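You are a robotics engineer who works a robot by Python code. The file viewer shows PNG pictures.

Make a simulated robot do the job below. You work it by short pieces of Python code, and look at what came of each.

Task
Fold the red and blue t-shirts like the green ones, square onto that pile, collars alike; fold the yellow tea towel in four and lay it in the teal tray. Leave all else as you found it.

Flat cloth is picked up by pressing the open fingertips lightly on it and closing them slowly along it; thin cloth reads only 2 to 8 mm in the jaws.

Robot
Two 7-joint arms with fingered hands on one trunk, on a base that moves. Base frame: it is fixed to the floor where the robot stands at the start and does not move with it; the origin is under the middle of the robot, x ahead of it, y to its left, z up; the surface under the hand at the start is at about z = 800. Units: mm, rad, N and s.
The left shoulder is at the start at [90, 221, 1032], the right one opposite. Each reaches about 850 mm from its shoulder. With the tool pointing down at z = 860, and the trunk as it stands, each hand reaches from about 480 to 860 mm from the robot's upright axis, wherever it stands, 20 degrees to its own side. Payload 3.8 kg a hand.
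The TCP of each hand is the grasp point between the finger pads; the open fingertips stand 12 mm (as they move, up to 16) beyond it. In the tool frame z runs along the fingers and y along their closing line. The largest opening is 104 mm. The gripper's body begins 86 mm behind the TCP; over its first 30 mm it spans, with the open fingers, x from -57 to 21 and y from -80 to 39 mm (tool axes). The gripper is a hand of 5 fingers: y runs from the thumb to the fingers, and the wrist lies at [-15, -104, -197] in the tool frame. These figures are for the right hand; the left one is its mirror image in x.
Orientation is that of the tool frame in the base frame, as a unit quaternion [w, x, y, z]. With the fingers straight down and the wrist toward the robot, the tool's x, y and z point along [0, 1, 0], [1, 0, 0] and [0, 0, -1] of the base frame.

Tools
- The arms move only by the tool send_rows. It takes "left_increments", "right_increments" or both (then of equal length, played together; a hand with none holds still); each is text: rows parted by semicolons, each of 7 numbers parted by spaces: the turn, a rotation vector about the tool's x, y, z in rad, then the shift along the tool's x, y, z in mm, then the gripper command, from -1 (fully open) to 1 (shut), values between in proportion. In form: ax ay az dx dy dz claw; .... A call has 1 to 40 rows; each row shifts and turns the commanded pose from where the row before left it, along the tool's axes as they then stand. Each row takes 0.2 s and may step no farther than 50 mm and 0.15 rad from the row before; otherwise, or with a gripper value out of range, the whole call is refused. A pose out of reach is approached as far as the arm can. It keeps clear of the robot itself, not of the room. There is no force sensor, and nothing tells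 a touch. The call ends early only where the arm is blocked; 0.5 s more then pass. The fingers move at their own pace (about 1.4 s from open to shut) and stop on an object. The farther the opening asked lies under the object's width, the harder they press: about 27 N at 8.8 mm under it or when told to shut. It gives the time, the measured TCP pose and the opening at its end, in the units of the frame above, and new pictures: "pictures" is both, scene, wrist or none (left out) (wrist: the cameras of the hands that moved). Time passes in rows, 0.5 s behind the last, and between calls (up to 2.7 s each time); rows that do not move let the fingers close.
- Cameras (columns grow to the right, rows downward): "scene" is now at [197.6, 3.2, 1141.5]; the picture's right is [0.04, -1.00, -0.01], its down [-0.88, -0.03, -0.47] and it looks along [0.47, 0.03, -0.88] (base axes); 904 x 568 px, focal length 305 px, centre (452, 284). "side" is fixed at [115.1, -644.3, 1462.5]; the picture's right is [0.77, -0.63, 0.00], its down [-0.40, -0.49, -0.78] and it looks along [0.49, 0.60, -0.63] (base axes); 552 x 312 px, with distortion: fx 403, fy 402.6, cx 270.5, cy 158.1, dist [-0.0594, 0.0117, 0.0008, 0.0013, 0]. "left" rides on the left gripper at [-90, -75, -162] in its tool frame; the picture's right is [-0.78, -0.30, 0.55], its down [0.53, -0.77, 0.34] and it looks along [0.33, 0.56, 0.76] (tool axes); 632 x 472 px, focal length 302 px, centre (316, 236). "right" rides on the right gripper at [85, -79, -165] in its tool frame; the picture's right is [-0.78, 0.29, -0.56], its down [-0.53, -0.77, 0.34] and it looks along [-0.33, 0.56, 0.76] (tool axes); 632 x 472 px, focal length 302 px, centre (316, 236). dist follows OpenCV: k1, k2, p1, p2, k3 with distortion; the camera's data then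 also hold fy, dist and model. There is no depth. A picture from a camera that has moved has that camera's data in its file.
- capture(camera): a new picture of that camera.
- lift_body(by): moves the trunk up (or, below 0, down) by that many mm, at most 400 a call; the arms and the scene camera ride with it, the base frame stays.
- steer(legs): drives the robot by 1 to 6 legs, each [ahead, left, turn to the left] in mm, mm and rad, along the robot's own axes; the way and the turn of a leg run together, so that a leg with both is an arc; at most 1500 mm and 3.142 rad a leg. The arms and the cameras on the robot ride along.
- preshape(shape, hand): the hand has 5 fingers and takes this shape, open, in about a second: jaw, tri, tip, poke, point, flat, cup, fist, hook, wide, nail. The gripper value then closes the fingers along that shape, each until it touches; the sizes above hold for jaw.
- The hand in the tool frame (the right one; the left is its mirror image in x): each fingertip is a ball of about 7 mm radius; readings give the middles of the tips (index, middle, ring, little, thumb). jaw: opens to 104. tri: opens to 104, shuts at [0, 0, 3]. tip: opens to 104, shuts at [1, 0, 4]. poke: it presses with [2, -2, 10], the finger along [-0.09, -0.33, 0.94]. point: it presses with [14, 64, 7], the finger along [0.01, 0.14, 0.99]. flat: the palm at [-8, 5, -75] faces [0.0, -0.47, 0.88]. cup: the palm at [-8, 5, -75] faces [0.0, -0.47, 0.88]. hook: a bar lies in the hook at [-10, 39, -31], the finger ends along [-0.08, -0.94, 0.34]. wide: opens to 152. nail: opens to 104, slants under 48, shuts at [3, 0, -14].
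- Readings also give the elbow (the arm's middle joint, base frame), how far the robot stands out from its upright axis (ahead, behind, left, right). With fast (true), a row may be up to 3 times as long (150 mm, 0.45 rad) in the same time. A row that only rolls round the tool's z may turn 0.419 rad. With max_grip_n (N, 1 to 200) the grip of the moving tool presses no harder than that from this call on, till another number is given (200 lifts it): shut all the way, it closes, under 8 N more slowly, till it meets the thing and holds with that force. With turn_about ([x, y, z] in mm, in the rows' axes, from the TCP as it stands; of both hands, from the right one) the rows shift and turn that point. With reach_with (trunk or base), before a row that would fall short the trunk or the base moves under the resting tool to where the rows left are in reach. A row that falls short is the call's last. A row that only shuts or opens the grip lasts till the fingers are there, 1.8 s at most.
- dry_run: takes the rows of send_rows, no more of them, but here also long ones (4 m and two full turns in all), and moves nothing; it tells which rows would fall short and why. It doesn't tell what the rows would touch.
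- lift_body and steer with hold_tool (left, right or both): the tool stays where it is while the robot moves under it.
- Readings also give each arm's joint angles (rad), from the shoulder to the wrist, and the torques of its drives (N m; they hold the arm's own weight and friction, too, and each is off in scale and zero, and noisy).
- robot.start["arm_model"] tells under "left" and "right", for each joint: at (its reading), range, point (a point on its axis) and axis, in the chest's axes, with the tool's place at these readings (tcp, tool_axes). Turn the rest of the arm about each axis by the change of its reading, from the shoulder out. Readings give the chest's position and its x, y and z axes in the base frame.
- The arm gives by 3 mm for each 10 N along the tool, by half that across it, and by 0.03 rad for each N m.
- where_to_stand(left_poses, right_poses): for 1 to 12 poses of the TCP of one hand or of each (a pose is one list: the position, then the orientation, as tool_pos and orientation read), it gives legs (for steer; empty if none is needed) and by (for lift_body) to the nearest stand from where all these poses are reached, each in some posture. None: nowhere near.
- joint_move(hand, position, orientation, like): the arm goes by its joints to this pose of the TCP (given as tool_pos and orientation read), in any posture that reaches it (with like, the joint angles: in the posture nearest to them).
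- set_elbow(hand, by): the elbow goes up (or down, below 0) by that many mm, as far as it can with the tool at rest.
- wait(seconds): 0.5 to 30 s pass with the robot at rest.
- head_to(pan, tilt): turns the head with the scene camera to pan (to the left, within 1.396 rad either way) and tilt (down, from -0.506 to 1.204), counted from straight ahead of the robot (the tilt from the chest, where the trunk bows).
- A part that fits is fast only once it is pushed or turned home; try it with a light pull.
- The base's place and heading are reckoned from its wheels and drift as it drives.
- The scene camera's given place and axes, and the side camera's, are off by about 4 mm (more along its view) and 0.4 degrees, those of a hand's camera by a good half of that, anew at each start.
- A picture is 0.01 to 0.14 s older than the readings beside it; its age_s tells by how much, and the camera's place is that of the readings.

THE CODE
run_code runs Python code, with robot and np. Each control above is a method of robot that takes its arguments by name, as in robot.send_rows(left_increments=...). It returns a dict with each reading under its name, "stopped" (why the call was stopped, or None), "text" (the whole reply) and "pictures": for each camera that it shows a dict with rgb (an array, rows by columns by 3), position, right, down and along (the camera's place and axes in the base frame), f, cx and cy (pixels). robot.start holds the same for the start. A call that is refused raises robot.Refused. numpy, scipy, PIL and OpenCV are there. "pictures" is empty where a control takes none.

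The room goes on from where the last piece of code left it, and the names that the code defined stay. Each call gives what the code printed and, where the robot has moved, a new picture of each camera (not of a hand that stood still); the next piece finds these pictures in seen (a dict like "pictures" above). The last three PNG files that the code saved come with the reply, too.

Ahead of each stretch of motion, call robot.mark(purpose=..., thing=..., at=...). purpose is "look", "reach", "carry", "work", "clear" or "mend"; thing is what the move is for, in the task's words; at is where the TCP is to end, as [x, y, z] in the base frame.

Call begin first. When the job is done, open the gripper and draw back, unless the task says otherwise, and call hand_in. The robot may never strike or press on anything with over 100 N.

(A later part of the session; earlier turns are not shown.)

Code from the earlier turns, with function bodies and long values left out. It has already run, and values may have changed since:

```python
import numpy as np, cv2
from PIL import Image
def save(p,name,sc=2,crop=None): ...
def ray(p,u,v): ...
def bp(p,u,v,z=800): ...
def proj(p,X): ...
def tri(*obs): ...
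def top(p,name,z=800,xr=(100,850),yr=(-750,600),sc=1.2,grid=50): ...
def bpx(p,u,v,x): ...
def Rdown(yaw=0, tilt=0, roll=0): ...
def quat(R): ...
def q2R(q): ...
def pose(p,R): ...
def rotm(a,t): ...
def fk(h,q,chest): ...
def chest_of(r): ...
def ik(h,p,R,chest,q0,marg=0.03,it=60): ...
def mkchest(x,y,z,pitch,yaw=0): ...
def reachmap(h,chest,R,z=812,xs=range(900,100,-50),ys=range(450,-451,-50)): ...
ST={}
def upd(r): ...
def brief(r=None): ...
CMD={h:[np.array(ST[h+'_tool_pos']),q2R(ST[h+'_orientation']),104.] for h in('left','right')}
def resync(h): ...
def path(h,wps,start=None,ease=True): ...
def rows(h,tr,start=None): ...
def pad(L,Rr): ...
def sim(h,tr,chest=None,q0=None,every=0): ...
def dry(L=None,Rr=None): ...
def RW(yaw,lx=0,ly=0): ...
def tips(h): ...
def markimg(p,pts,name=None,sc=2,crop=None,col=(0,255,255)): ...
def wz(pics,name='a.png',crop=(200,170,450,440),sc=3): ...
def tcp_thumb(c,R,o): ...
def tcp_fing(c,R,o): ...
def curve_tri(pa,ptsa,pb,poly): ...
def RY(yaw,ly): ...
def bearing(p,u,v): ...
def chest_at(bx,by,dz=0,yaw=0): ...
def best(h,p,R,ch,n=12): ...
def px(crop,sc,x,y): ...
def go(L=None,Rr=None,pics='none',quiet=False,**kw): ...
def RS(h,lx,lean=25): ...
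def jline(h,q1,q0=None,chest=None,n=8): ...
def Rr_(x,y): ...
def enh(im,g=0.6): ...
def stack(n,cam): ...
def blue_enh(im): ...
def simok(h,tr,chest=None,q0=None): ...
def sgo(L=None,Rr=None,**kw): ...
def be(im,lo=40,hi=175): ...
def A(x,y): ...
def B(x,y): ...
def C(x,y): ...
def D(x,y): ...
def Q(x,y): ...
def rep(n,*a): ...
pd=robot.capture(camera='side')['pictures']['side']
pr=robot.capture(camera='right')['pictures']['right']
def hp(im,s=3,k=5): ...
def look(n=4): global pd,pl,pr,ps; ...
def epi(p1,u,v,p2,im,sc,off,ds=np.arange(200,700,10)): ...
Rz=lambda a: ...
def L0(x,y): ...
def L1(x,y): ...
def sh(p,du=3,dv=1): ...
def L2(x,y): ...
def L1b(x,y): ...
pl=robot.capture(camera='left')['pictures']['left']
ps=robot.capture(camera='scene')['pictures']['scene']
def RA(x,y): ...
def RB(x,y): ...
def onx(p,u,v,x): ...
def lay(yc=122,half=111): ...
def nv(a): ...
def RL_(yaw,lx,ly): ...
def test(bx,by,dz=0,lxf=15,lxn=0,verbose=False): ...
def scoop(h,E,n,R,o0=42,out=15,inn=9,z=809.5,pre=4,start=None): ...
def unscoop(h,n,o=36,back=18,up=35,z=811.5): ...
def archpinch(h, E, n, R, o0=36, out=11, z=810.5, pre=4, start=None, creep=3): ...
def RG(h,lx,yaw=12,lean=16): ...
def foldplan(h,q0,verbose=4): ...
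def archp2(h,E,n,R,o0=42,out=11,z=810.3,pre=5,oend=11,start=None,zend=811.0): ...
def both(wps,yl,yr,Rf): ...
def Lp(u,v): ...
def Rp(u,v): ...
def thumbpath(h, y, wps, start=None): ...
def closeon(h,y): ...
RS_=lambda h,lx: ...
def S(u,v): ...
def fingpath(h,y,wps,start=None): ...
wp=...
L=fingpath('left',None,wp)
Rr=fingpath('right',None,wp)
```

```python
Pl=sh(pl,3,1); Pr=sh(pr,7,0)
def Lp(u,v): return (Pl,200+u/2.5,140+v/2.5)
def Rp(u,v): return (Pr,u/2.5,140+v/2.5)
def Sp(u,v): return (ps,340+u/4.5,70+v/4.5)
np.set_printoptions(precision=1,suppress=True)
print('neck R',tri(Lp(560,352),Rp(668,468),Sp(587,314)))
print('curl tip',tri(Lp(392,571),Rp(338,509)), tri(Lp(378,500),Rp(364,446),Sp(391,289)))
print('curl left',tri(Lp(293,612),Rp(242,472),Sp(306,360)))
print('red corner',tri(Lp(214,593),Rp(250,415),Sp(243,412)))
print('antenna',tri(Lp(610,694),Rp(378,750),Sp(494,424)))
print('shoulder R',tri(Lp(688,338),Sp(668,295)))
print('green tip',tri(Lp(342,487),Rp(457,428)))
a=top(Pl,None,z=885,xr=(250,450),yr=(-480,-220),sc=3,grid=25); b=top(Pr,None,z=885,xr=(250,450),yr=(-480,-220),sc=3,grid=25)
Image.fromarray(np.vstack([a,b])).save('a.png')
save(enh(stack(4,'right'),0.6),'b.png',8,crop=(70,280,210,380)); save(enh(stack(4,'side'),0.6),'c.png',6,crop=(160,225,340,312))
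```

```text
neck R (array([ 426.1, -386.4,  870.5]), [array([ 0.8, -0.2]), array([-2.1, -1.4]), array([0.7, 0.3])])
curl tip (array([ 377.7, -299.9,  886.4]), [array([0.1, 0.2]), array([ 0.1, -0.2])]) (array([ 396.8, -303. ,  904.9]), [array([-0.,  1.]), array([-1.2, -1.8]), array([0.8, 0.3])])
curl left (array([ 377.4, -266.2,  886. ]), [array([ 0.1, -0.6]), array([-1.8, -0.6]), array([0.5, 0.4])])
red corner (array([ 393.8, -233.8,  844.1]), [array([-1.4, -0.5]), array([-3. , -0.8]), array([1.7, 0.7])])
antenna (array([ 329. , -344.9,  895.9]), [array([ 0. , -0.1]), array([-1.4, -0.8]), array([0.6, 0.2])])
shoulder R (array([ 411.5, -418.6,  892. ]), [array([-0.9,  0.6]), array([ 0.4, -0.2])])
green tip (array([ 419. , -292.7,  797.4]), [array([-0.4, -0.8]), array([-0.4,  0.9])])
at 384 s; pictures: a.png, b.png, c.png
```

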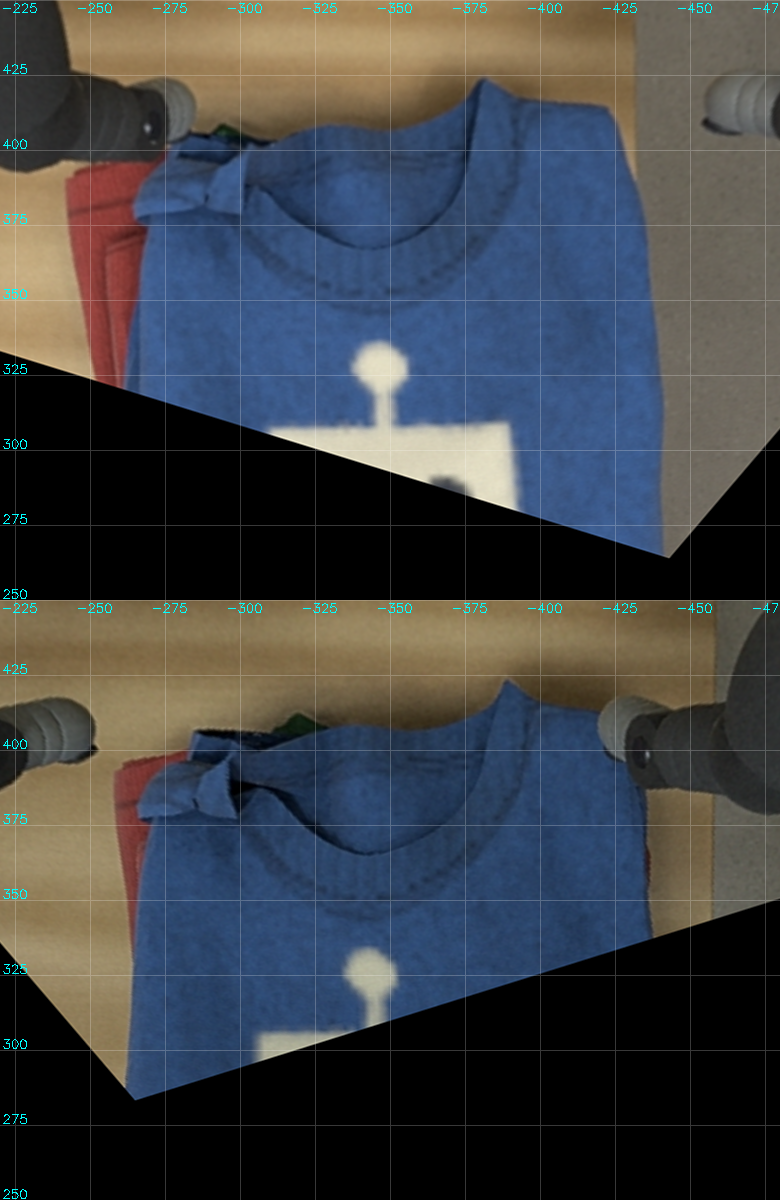

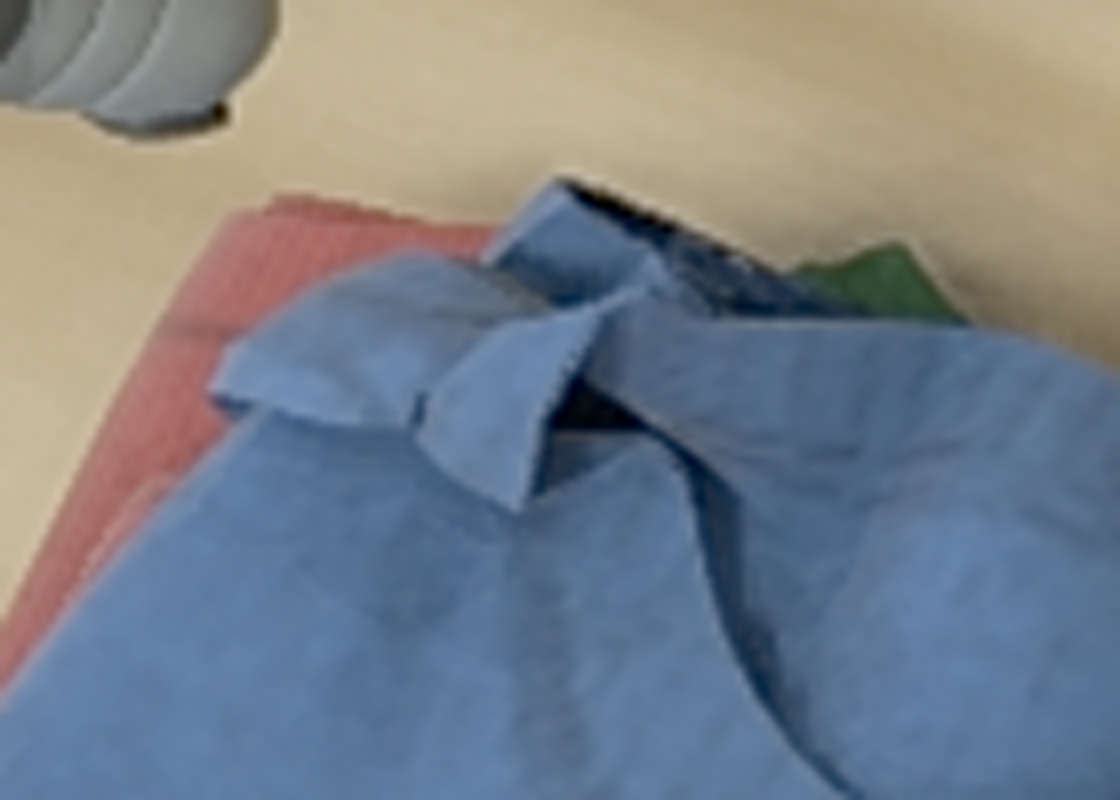

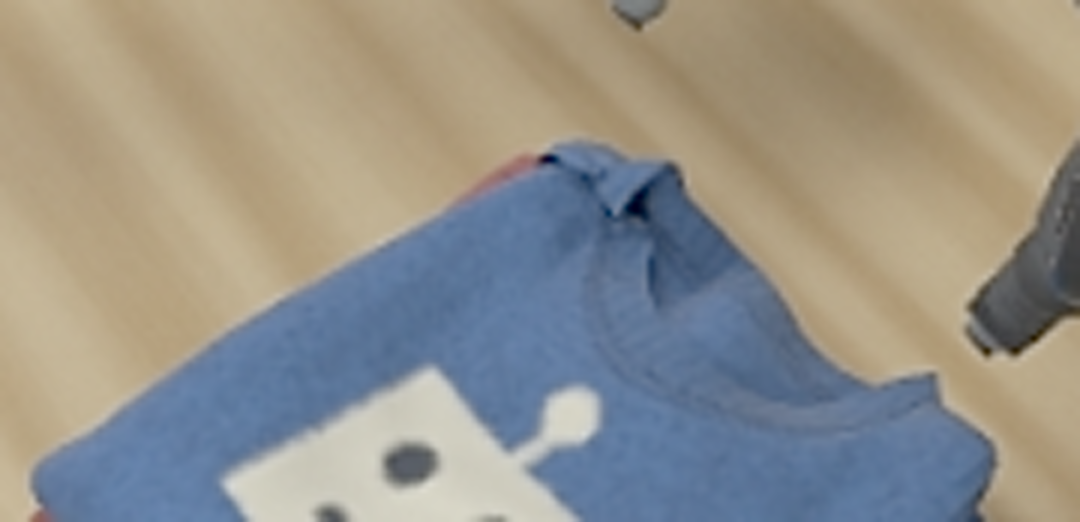

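```python
def fpath(h,wps,start=None):
    p,R,o=start or CMD[h]; c0=p+R@np.array([0,(o/2+7),4])
    t=path(h,wps,start=[c0,R,o])
    return [[tcp_fing(c,R,o),R,o] for c,R,o in t]
Rp_=RW(0,-22,-10)
L=fpath('left',[(5,(378,-292,935),Rp_,50),(3,(360,-292,900),Rp_,50),(2,(369,-292,895.5),Rp_,50),(4,(398,-292,892.5),Rp_,50),(4,(430,-292,888),RW(0,-20,-10),50),(4,(438,-280,935),RW(0,-10,-10),44)])
Rr=path('right',[(8,(385,-462,955),RW(0,10,14),40)])
sim('left',L); dry(L,Rr)
for t in L[7:18:2]: print((t[0]+t[1]@np.array([0,-(t[2]/2+7.5),2.7])).round(),[(t[0]+t[1]@np.array([a,t[2]/2+7,b])).round() for a,b in((-6,3),(11,4),(28,0))])
```

```text
left sim bad [] min elbow z 1032 q end [ 1.2  0.3 -0.8  1.3  0.8 -1.4  0.7]
left 22 max step [20.4  0.1]
right 22 max step [9.1 0.1]
every row is in reach
left fingertips at the last pose, as now bent (base frame): [[432.0, -287.0, 937.0], [432.0, -270.0, 934.0], [432.0, -253.0, 935.0], [437.0, -236.0, 944.0], [386.0, -281.0, 945.0]]
right fingertips at the last pose, as now bent (base frame): [[408.0, -456.0, 957.0], [409.0, -473.0, 953.0], [409.0, -489.0, 953.0], [411.0, -508.0, 961.0], [363.0, -463.0, 948.0]]
[ 301. -292.  925.] [array([ 361., -298.,  902.]), array([ 359., -281.,  898.]), array([ 360., -264.,  899.])]
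[ 310. -292.  921.] [array([ 370., -298.,  897.]), array([ 368., -281.,  894.]), array([ 369., -264.,  895.])]
[ 323. -292.  919.] [array([ 383., -298.,  896.]), array([ 382., -281.,  892.]), array([ 382., -264.,  893.])]
[ 339. -292.  918.] [array([ 399., -298.,  894.]), array([ 397., -281.,  891.]), array([ 398., -264.,  892.])]
[ 356. -292.  914.] [array([ 417., -298.,  892.]), array([ 416., -281.,  888.]), array([ 416., -264.,  889.])]
[ 370. -292.  911.] [array([ 431., -298.,  890.]), array([ 429., -281.,  886.]), array([ 430., -264.,  887.])]
at 384 s; pictures: scene, side
```

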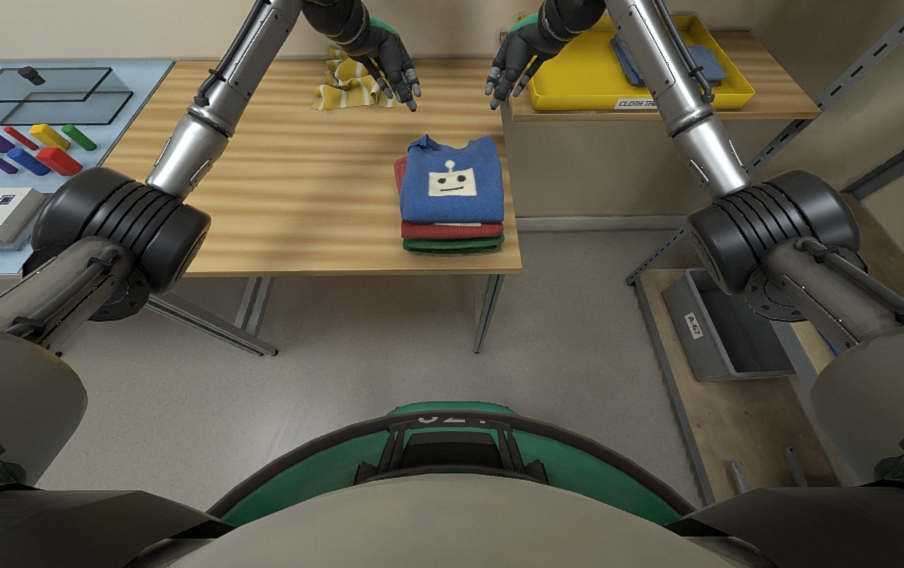

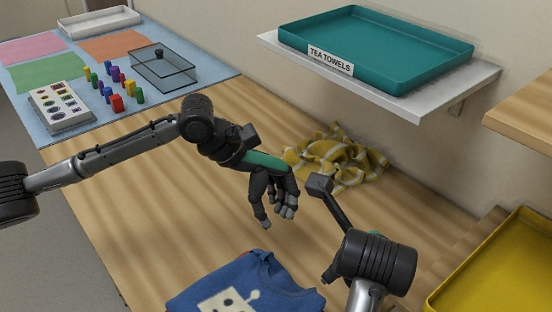

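```python
np.set_printoptions(precision=2,suppress=True)
print(ST['t'],ST['left_tool_pos'],ST['right_tool_pos'],CMD['left'][0],CMD['right'][0],len(L),len(Rr))
assert np.linalg.norm(np.array(ST['left_tool_pos'])-[427.2,-280.3,956.7])<3 and len(L)==22
robot.mark(purpose='work',thing='blue t-shirt collar',at=[float(a) for a in L[-1][0]])
r=sgo(L,Rr)
look()
save(enh(ps['rgb'],0.7),'a.png',4.5,crop=(340,70,570,290)); save(enh(pd['rgb'],0.6),'b.png',5,crop=(150,180,360,312)); save(enh(pr['rgb'],0.6),'c.png',2.5,crop=(0,140,432,472))
```

```text
383.8 [427.2, -280.3, 956.7] [427.5, -421.8, 957.2] [ 427.73 -280.    956.79] [ 427.73 -421.    956.79] 22 8
NOTE ["left joints allow a turn about the tool's z of: [1.222, -1.222]", "right joints allow a turn about the tool's z of: [2.443, -2.269]"]
left at [409.8, -280.1, 943.5] err [-0.3 -0.8 -0.4] rot [0.   0.01 0.  ] open 44.4 tau [17.8, 0.99, 6.54, 2.81, -0.07, 0.81, -0.01]
right at [385.4, -462.6, 954.9] err [ 0.4 -0.6 -0.1] rot [ 0.01 -0.    0.01] open 39.6 tau [12.81, 2.01, 5.85, 3.47, -0.4, 0.55, 0.18]
at 389 s; pictures: scene, right, left, side, a.png, b.png, c.png
```

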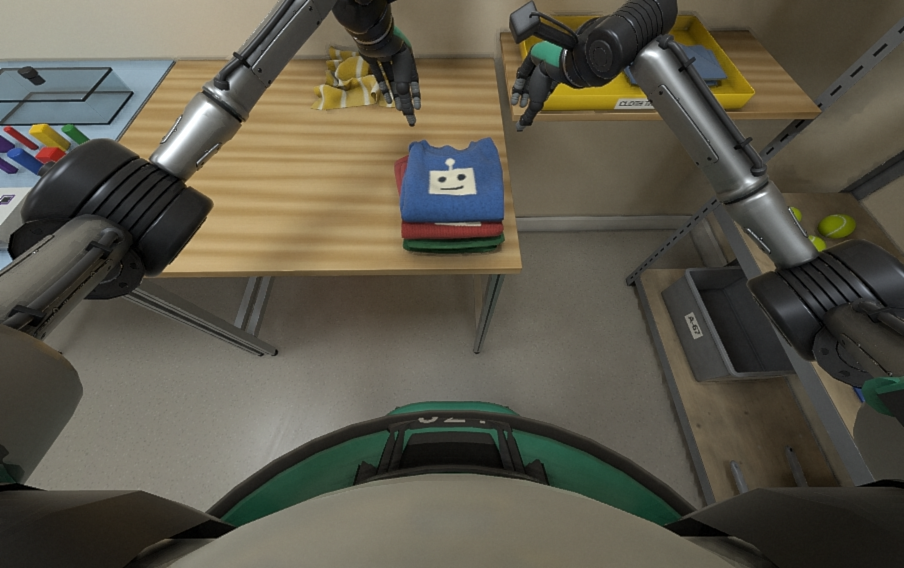

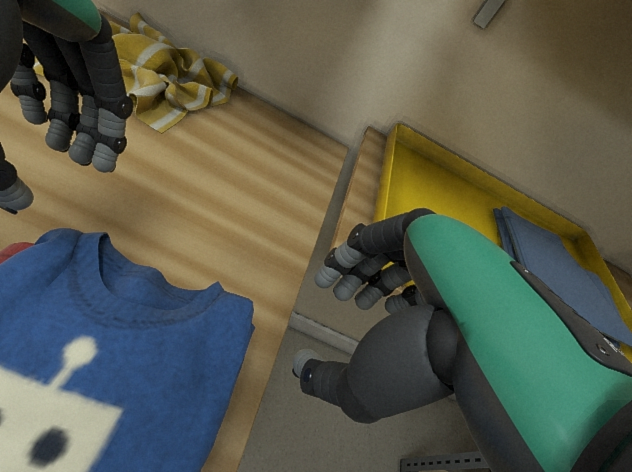

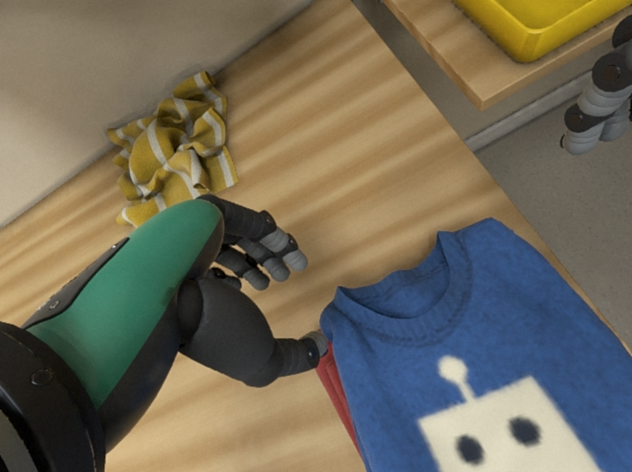

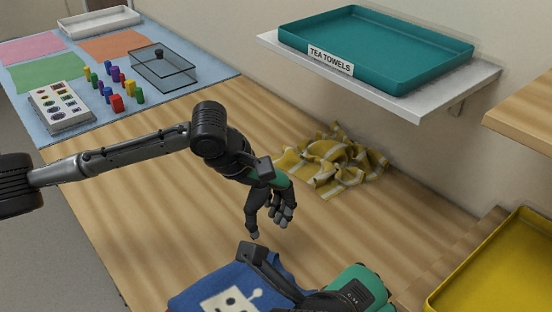

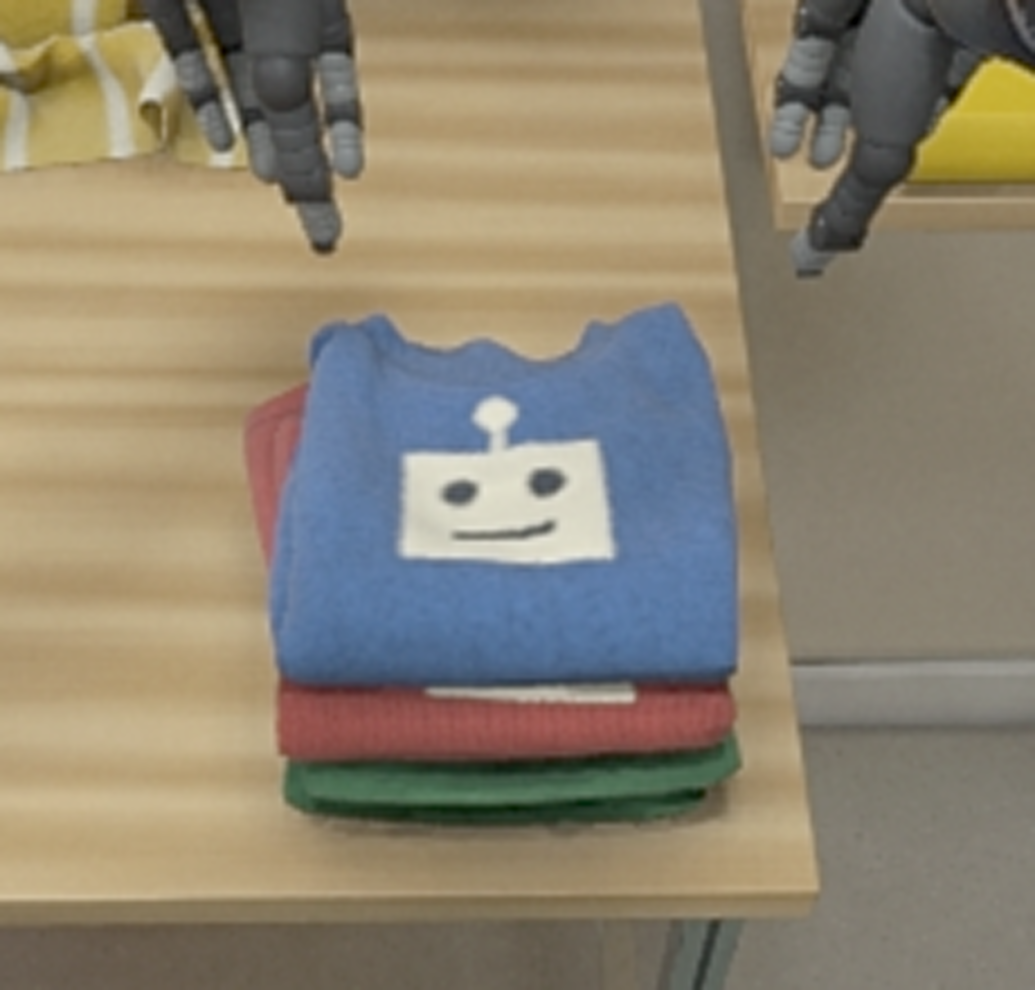

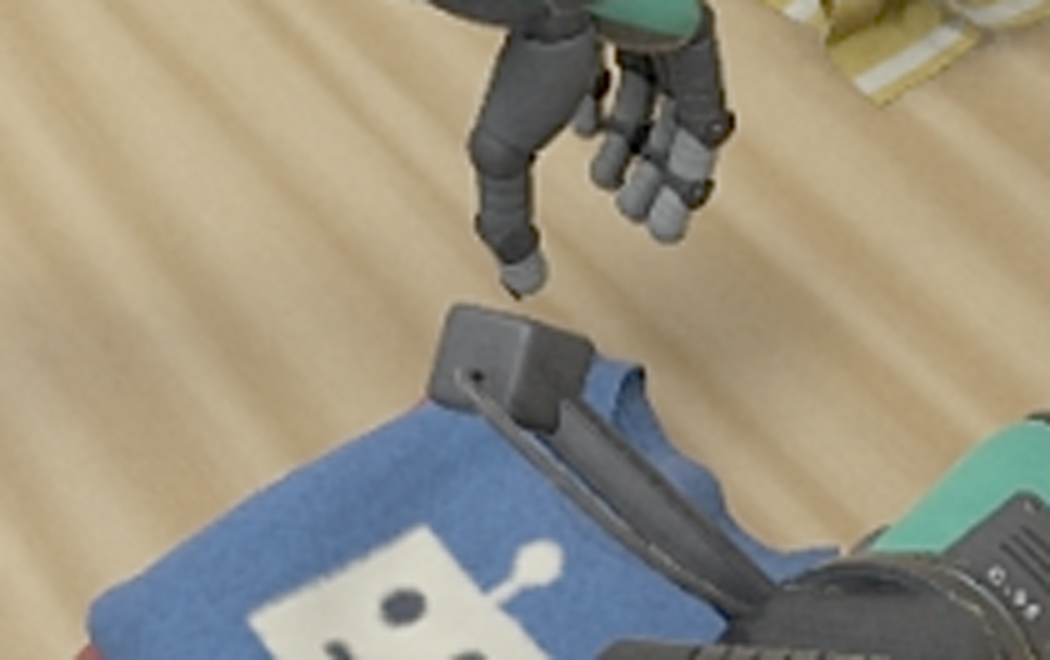

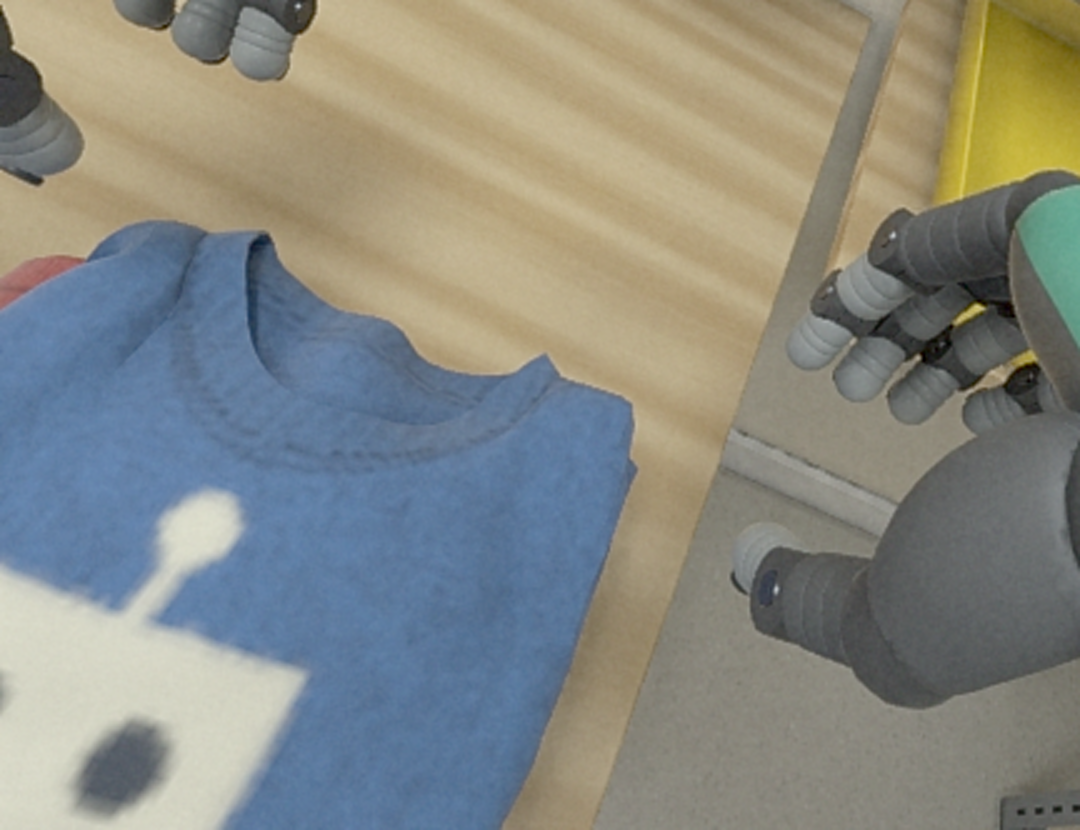

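```python
print(ST['left_elbow'],ST['right_elbow'],ST['left_joint angles'],ST['right_joint angles'])
save(enh(stack(4,'side'),0.7),'a.png',7,crop=(260,110,400,210)); save(enh(pl['rgb'],0.7),'b.png',6,crop=(95,55,255,235))
for bx,by in ((-30,-20),(-30,30)):
    ch=chest_at(bx,by); print('BASE',bx,by)
    d=np.array([bx+227.3,by+345.5,0])
    for h,y,y2 in(('left',-18,210),('right',-195,-70)):
        st=[CMD[h][0]+d,CMD[h][1],40]
        R1=RW(0,8,-10 if h=='left' else 10)
        t=path(h,[(6,(645,y,815),R1,40),(6,(520,(y*2+y2)/3,900),RW(0,15,0),0),(8,(510,y2,1230),RW(0,30,0),0),(8,(335,y2,1010),RW(0,5,0),0),(8,(520,y2,825),RW(0,-35,0),0)],start=st)
        sim(h,t,ch,every=6)
```

```text
[79.0, -54.0, 1059.0] [7.9, -717.0, 1004.0] [1.227, 0.323, -0.857, 1.265, 0.773, -1.449, 0.728] [0.892, 0.595, -0.677, 1.773, 0.586, -1.218, 0.792]
BASE -30 -20
0 [623.  26. 907.] [ 1.19  0.27 -0.9   1.2   0.7  -1.31  0.74] elb [ 276.  257. 1047.] wr [ 543.   75. 1110.]
6 [636. -14. 818.] [ 1.02  0.23 -1.04  1.2   0.3  -0.97  0.97] elb [252. 242. 999.] wr [502.  29. 992.]
12 [518.  76. 930.] [ 0.91  0.68 -0.97  2.06  0.23 -1.4   1.07] elb [ 198.  366. 1009.] wr [ 361.   91. 1088.]
18 [ 512.  205. 1218.] [ 1.29  0.92 -0.53  2.11  0.79 -1.56  0.74] elb [ 198.  425. 1120.] wr [ 327.  220. 1343.]
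24 [ 389.  210. 1109.] [ 0.95  1.29 -0.35  2.48  1.09 -1.56  0.96] elb [ 101.  479. 1127.] wr [ 247.  226. 1279.]
30 [361. 210. 937.] [ 1.4   1.41 -1.35  2.41  1.09 -1.32  1.05] elb [  90.  484. 1153.] wr [ 293.  225. 1149.]
left sim bad [(24, np.float64(0.027)), (25, np.float64(0.102)), (26, np.float64(0.149)), (27, np.float64(0.154)), (28, np.float64(0.105)), (29, np.float64(0.034))] min elbow z 987 q end [ 1.38  0.67 -1.44  1.19  1.35 -1.4   0.52]
0 [ 605. -153.  915.] [ 0.87  0.59 -0.69  1.65  0.57 -1.11  0.74] elb [ 204. -387.  998.] wr [ 470. -214. 1084.]
6 [ 636. -193.  818.] [ 0.84  0.54 -0.75  1.37  0.51 -0.89  0.64] elb [ 203. -373.  986.] wr [ 502. -236.  992.]
12 [ 518. -143.  930.] [ 0.72  0.66 -0.76  2.09  0.2  -1.38  0.91] elb [ 171. -405.  981.] wr [ 361. -158. 1088.]
18 [ 512.  -73. 1218.] [ 1.37  0.29 -0.69  1.99  0.31 -1.87  0.78] elb [ 293. -308. 1100.] wr [ 327.  -88. 1343.]
24 [ 389.  -70. 1109.] [ 1.51  0.59 -1.03  2.36  0.8  -1.98  1.35] elb [ 270. -383. 1137.] wr [ 239.  -85. 1274.]
30 [361. -70. 937.] [ 1.25  0.67 -1.23  2.26  0.86 -1.76  1.39] elb [ 242. -401. 1073.] wr [ 293.  -85. 1149.]
right sim bad [(26, np.float64(0.008)), (27, np.float64(0.012))] min elbow z 977 q end [ 1.3   0.25 -1.26  1.04  1.11 -1.52  0.74]
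BASE -30 30
0 [623.  64. 907.] [ 1.2   0.24 -0.91  1.18  0.69 -1.31  0.75] elb [ 279.  299. 1048.] wr [ 543.  113. 1110.]
6 [636. -14. 818.] [ 1.07  0.09 -1.09  1.07  0.27 -0.96  1.04] elb [ 261.  253. 1008.] wr [502.  29. 992.]
12 [518.  76. 930.] [ 0.97  0.54 -1.06  1.99  0.18 -1.47  1.11] elb [ 223.  379. 1005.] wr [ 361.   91. 1088.]
18 [ 512.  205. 1218.] [ 1.35  0.76 -0.61  2.11  0.67 -1.67  0.79] elb [ 233.  441. 1117.] wr [ 327.  220. 1343.]
24 [ 389.  210. 1109.] [ 1.11  0.98 -0.52  2.48  0.92 -1.82  1.02] elb [ 174.  486. 1094.] wr [ 247.  224. 1279.]
30 [361. 210. 937.] [ 1.5   1.23 -1.45  2.41  1.05 -1.4   1.21] elb [ 139.  516. 1148.] wr [ 293.  225. 1149.]
left sim bad [(24, np.float64(0.027)), (25, np.float64(0.102)), (26, np.float64(0.148)), (27, np.float64(0.153)), (28, np.float64(0.104)), (29, np.float64(0.034))] min elbow z 989 q end [ 1.43  0.58 -1.51  1.19  1.38 -1.38  0.62]
0 [ 605. -116.  915.] [ 0.86  0.61 -0.68  1.66  0.6  -1.1   0.72] elb [ 200. -344. 1000.] wr [ 470. -176. 1084.]
6 [ 636. -193.  818.] [ 0.82  0.62 -0.71  1.36  0.62 -0.84  0.53] elb [ 192. -346.  992.] wr [ 502. -236.  992.]
12 [ 518. -143.  930.] [ 0.66  0.81 -0.67  2.12  0.3  -1.29  0.88] elb [ 145. -390.  996.] wr [ 361. -158. 1088.]
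18 [ 512.  -73. 1218.] [ 1.34  0.45 -0.63  2.06  0.43 -1.83  0.77] elb [ 277. -304. 1099.] wr [ 327.  -88. 1343.]
24 [ 389.  -70. 1109.] [ 1.32  0.71 -0.81  2.45  0.78 -1.98  1.19] elb [ 241. -365. 1101.] wr [ 239.  -85. 1274.]
30 [361. -70. 937.] [ 0.97  0.77 -0.94  2.34  0.78 -1.82  1.19] elb [ 197. -378. 1033.] wr [ 293.  -85. 1149.]
right sim bad [(25, np.float64(0.04)), (26, np.float64(0.082)), (27, np.float64(0.086)), (28, np.float64(0.042))] min elbow z 988 q end [ 1.16  0.33 -1.03  1.12  0.95 -1.62  0.64]
at 389 s; pictures: a.png, b.png
```

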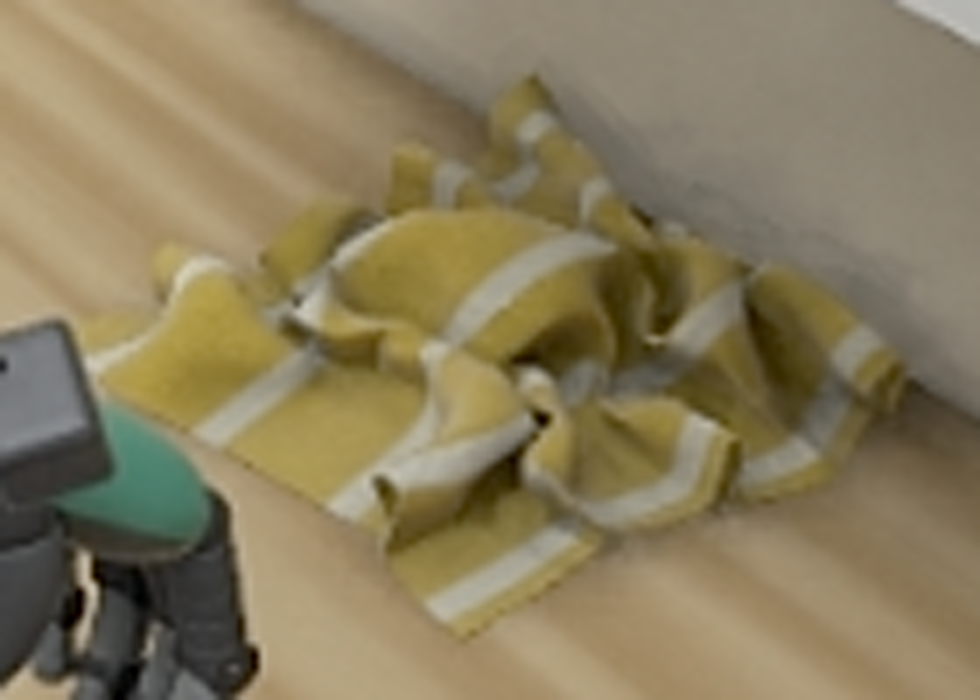

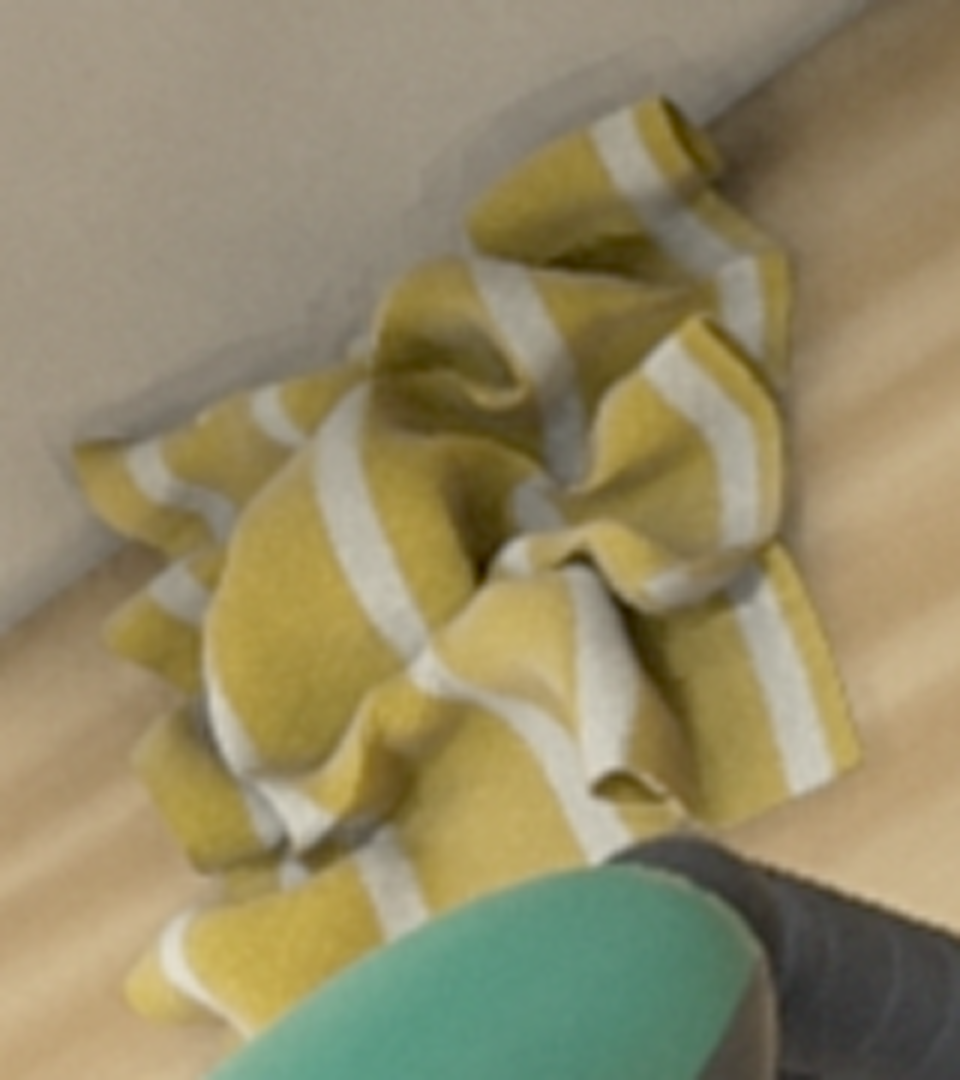

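```python
robot.mark(purpose='reach',thing='yellow tea towel',at=[575,85,935])
r=upd(robot.set_elbow(hand='right',by=90)); print(r['stopped'],ST['right_elbow'],ST['right_joint angles'])
L=path('left',[(4,(380,-268,945),RW(0,12,-10),40)])
r=sgo(L,None)
r=upd(robot.steer(legs=[[190,355,0.005]])); print(r['stopped'],ST['robot x, y, heading'],ST['left_tool_pos'],ST['right_tool_pos'],ST['right_elbow'])
resync('left');resync('right')
look()
top(ps,'a.png',z=803,xr=(550,880),yr=(-320,80),sc=2.6,grid=25)
```

```text
None [21.0, -762.0, 1088.9] [1.272, 0.817, -1.19, 1.778, 0.757, -1.014, 1.084]
NOTE ["left joints allow a turn about the tool's z of: [2.443, -1.222]"]
left at [380.6, -268.9, 945.4] err [ 0.6 -0.9  0.4] rot [0. 0. 0.] open 40.7 tau [14.19, 2.02, 7.84, 2.41, -0.47, 0.92, -0.04]
None [-31.0, 11.6, -0.004] [577.2, 89.6, 944.7] [581.7, -104.7, 954.4] [216.9, -402.9, 1088.9]
at 394 s; pictures: scene, right, left, side, a.png
```

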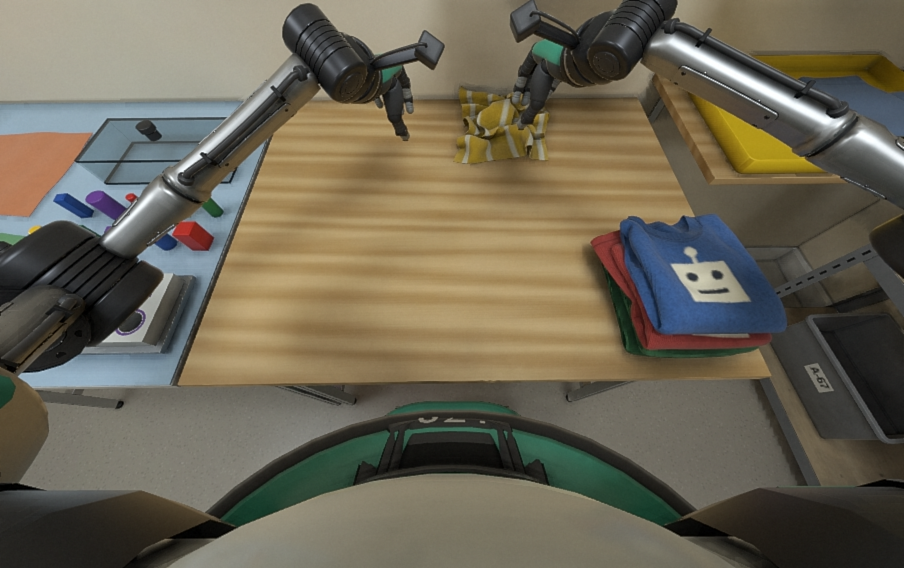

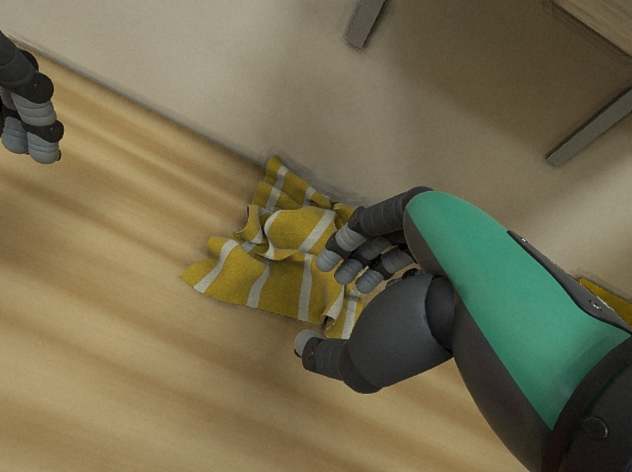

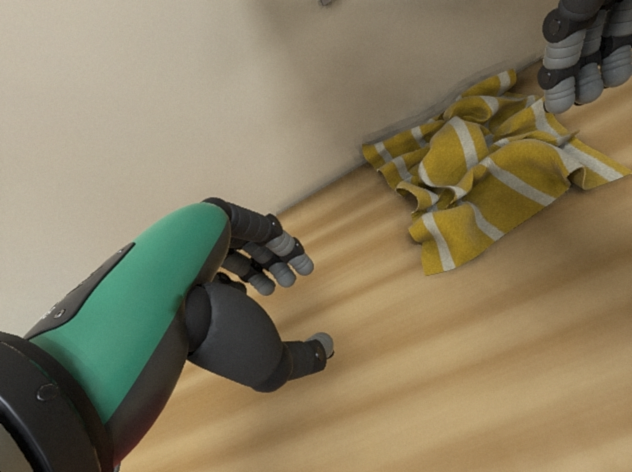

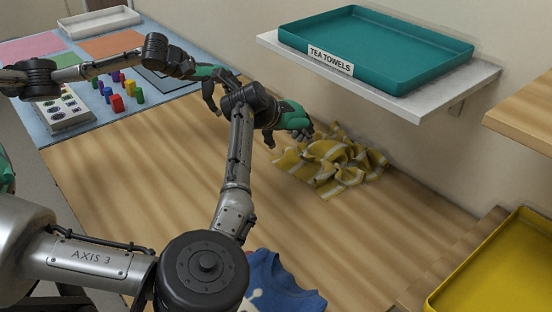

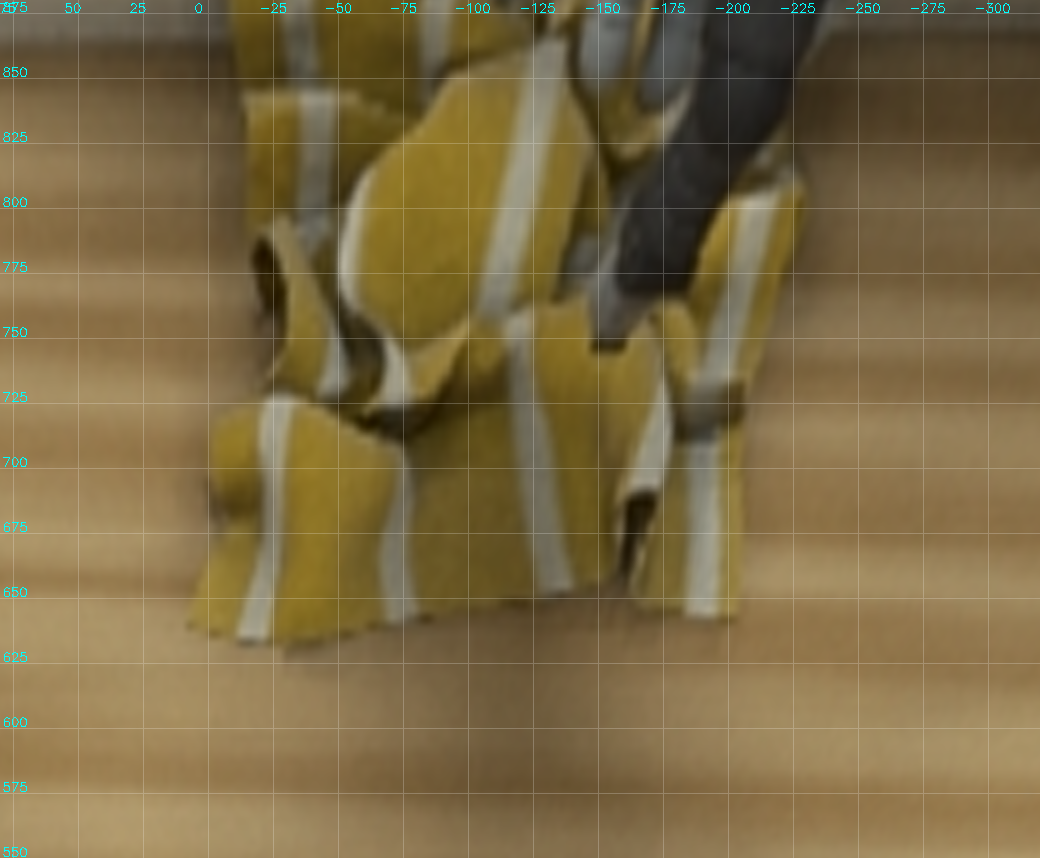

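```python
Pl=sh(pl,3,1); Pr=sh(pr,7,0)
save(enh(stack(4,'left'),0.7),'a.png',4.5,crop=(390,110,632,290)); save(enh(stack(4,'right'),0.7),'b.png',5,crop=(165,190,375,350)); save(enh(stack(4,'scene'),0.7),'c.png',9,crop=(445,110,560,175))
print('NL',tri((ps,454,161),(Pl,425,275),(Pr,179,277)), bp(Pl,425,275,803),bp(Pr,179,277,803),bp(ps,454,161,803),bp(pd,271,161,803))
print('NR',bp(Pl,631,172,803),bp(ps,549,159,803),bp(pd,327,201,803))
print(tips('left').round(),tips('right').round())
```

```text
NL (array([635.5,   5.7, 806.3]), [array([-0.1,  0.1]), array([2.4, 2.1]), array([ 0.8, -3.1])]) [640.84   6.46 803.  ] [633.68   5.35 803.  ] [639.45   5.31 803.  ] [625.86 -23.06 803.  ]
NR [ 644.65 -202.49  803.  ] [ 644.98 -206.37  803.  ] [ 633.31 -217.17  803.  ]
[[604.  83. 948.]
 [605.  99. 945.]
 [606. 117. 946.]
 [606. 135. 955.]
 [550.  89. 936.]] [[ 609.  -98.  957.]
 [ 609. -114.  952.]
 [ 610. -132.  952.]
 [ 610. -150.  960.]
 [ 554. -104.  947.]]
at 394 s; pictures: a.png, b.png, c.png
```

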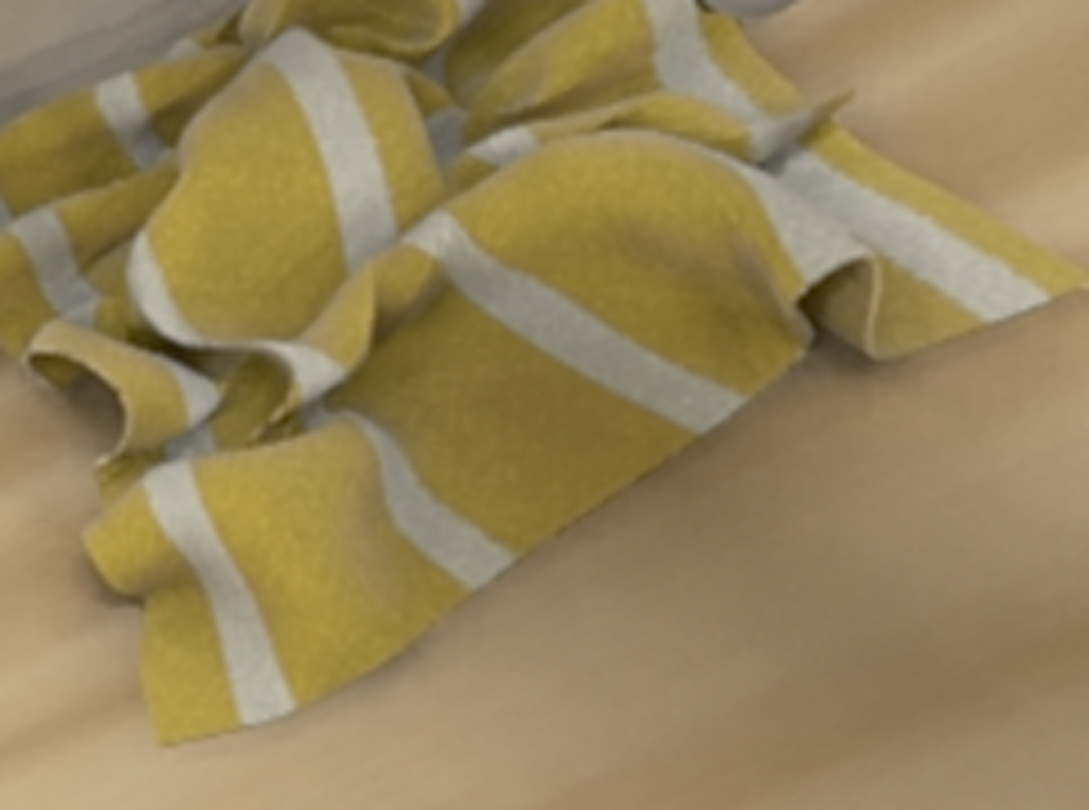

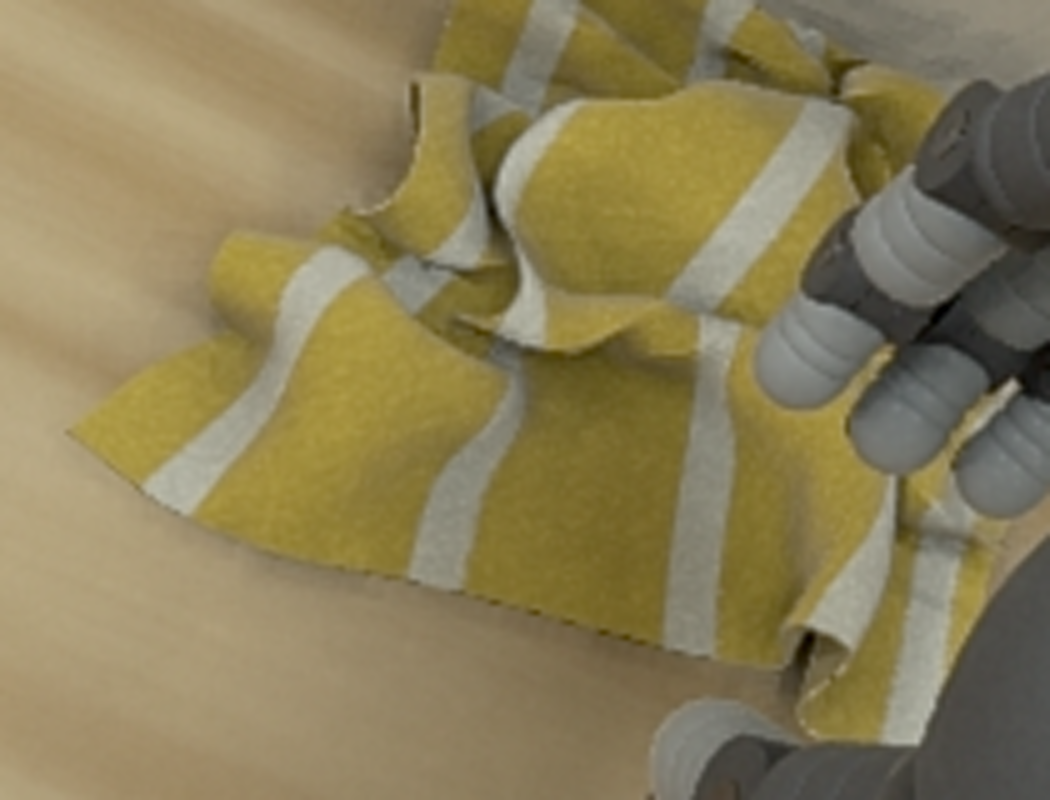

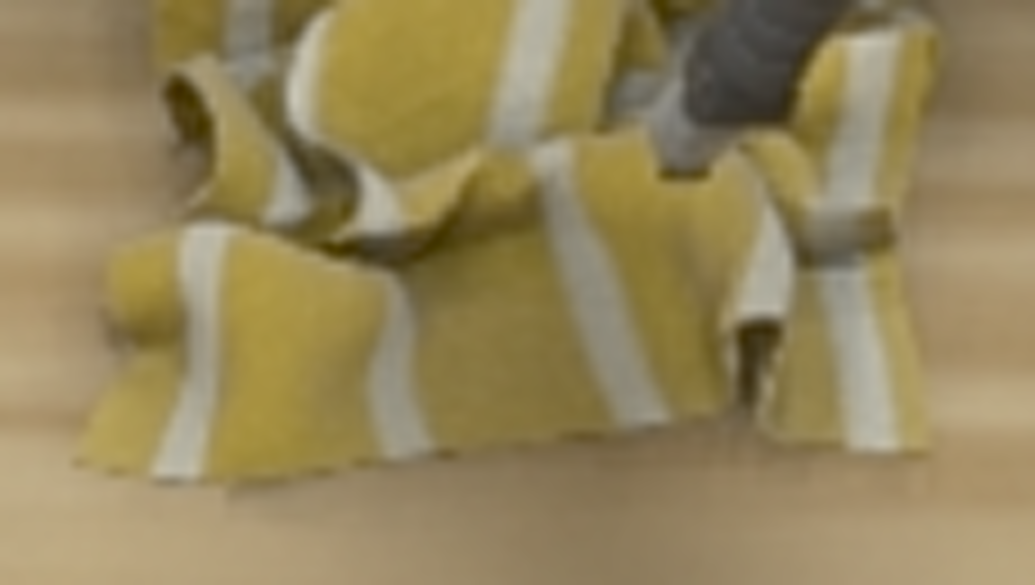

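```python
RL=RW(-22,3,-2); RR_=RW(12,3,2); nL=nv(-22); nR=nv(12); o0=30
EL=np.array([632,-9.]); ER=np.array([644,-196.])
cL=np.r_[EL+31*nL,810]; cR=np.r_[ER+31*nR,810]
L=path('left',[(8,tcp_fing(cL+[-8,0,42],RL,o0),RL,o0)]); Rr=path('right',[(8,tcp_fing(cR+[-8,-3,42],RR_,o0),RR_,o0)])
sim('left',L,every=4); sim('right',Rr,every=4); dry(L,Rr)
print(L[-1][0]+RL@np.array([-90,-75,-162]),Rr[-1][0]+RR_@np.array([85,-79,-165]))
robot.mark(purpose='reach',thing='yellow tea towel',at=[float(a) for a in tcp_fing(cR,RR_,o0)])
r=sgo(L,Rr); print(ST['right_elbow'])
look()
a=top(sh(pl,3,1),None,z=803,xr=(600,740),yr=(-240,50),sc=3.5,grid=25); b=top(sh(pr,7,0),None,z=803,xr=(600,740),yr=(-240,50),sc=3.5,grid=25)
Image.fromarray(enh(np.vstack([a,b]),0.7)).save('a.png')
```

```text
0 [582.  81. 937.] [ 1.    0.54 -0.89  1.74  0.47 -1.23  0.91] elb [ 228.  364. 1015.] wr [ 443.  131. 1105.]
4 [613.  23. 886.] [ 1.1   0.33 -1.    1.38  0.56 -1.09  0.65] elb [ 259.  304. 1023.] wr [ 497.   81. 1068.]
left sim bad [] min elbow z 1015 q end [ 1.17  0.16 -1.05  1.07  0.65 -0.99  0.44]
0 [ 587. -112.  946.] [ 1.27  0.81 -1.2   1.74  0.78 -0.99  1.03] elb [ 217. -402. 1089.] wr [ 454. -174. 1115.]
4 [ 623. -165.  889.] [ 1.28  0.77 -1.26  1.46  0.93 -0.87  0.66] elb [ 226. -391. 1086.] wr [ 505. -216. 1072.]
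right sim bad [] min elbow z 1082 q end [ 1.29  0.7  -1.29  1.24  1.04 -0.81  0.41]
left 8 max step [22.63  0.07]
right 8 max step [23.13  0.05]
every row is in reach
left fingertips at the last pose, as now bent (base frame): [[655.0, -29.0, 853.0], [661.0, -13.0, 853.0], [668.0, 2.0, 857.0], [675.0, 16.0, 869.0], [606.0, -3.0, 851.0]]
right fingertips at the last pose, as now bent (base frame): [[669.0, -186.0, 853.0], [673.0, -203.0, 853.0], [676.0, -220.0, 856.0], [681.0, -234.0, 868.0], [617.0, -204.0, 851.0]]
[ 520.49  -61.9  1012.84] [ 541.06 -136.35 1016.74]
NOTE ["left joints allow a turn about the tool's z of: [0.873, -1.222]", "right joints allow a turn about the tool's z of: [1.571, -0.873]"]
left at [631.2, -12.7, 855.0] err [-1.  -0.5  0.4] rot [-0.  0.  0.] open 31.1 tau [16.84, -0.91, 5.66, 3.35, -0.28, 0.94, -0.01]
right at [644.5, -198.8, 855.0] err [-0.1 -1.5  0.3] rot [ 0. -0.  0.] open 30.3 tau [14.9, 2.83, 6.58, 1.88, -0.28, 0.57, 0.21]
[235.0, -375.9, 1078.1]
at 397 s; pictures: scene, right, left, side, a.png
```

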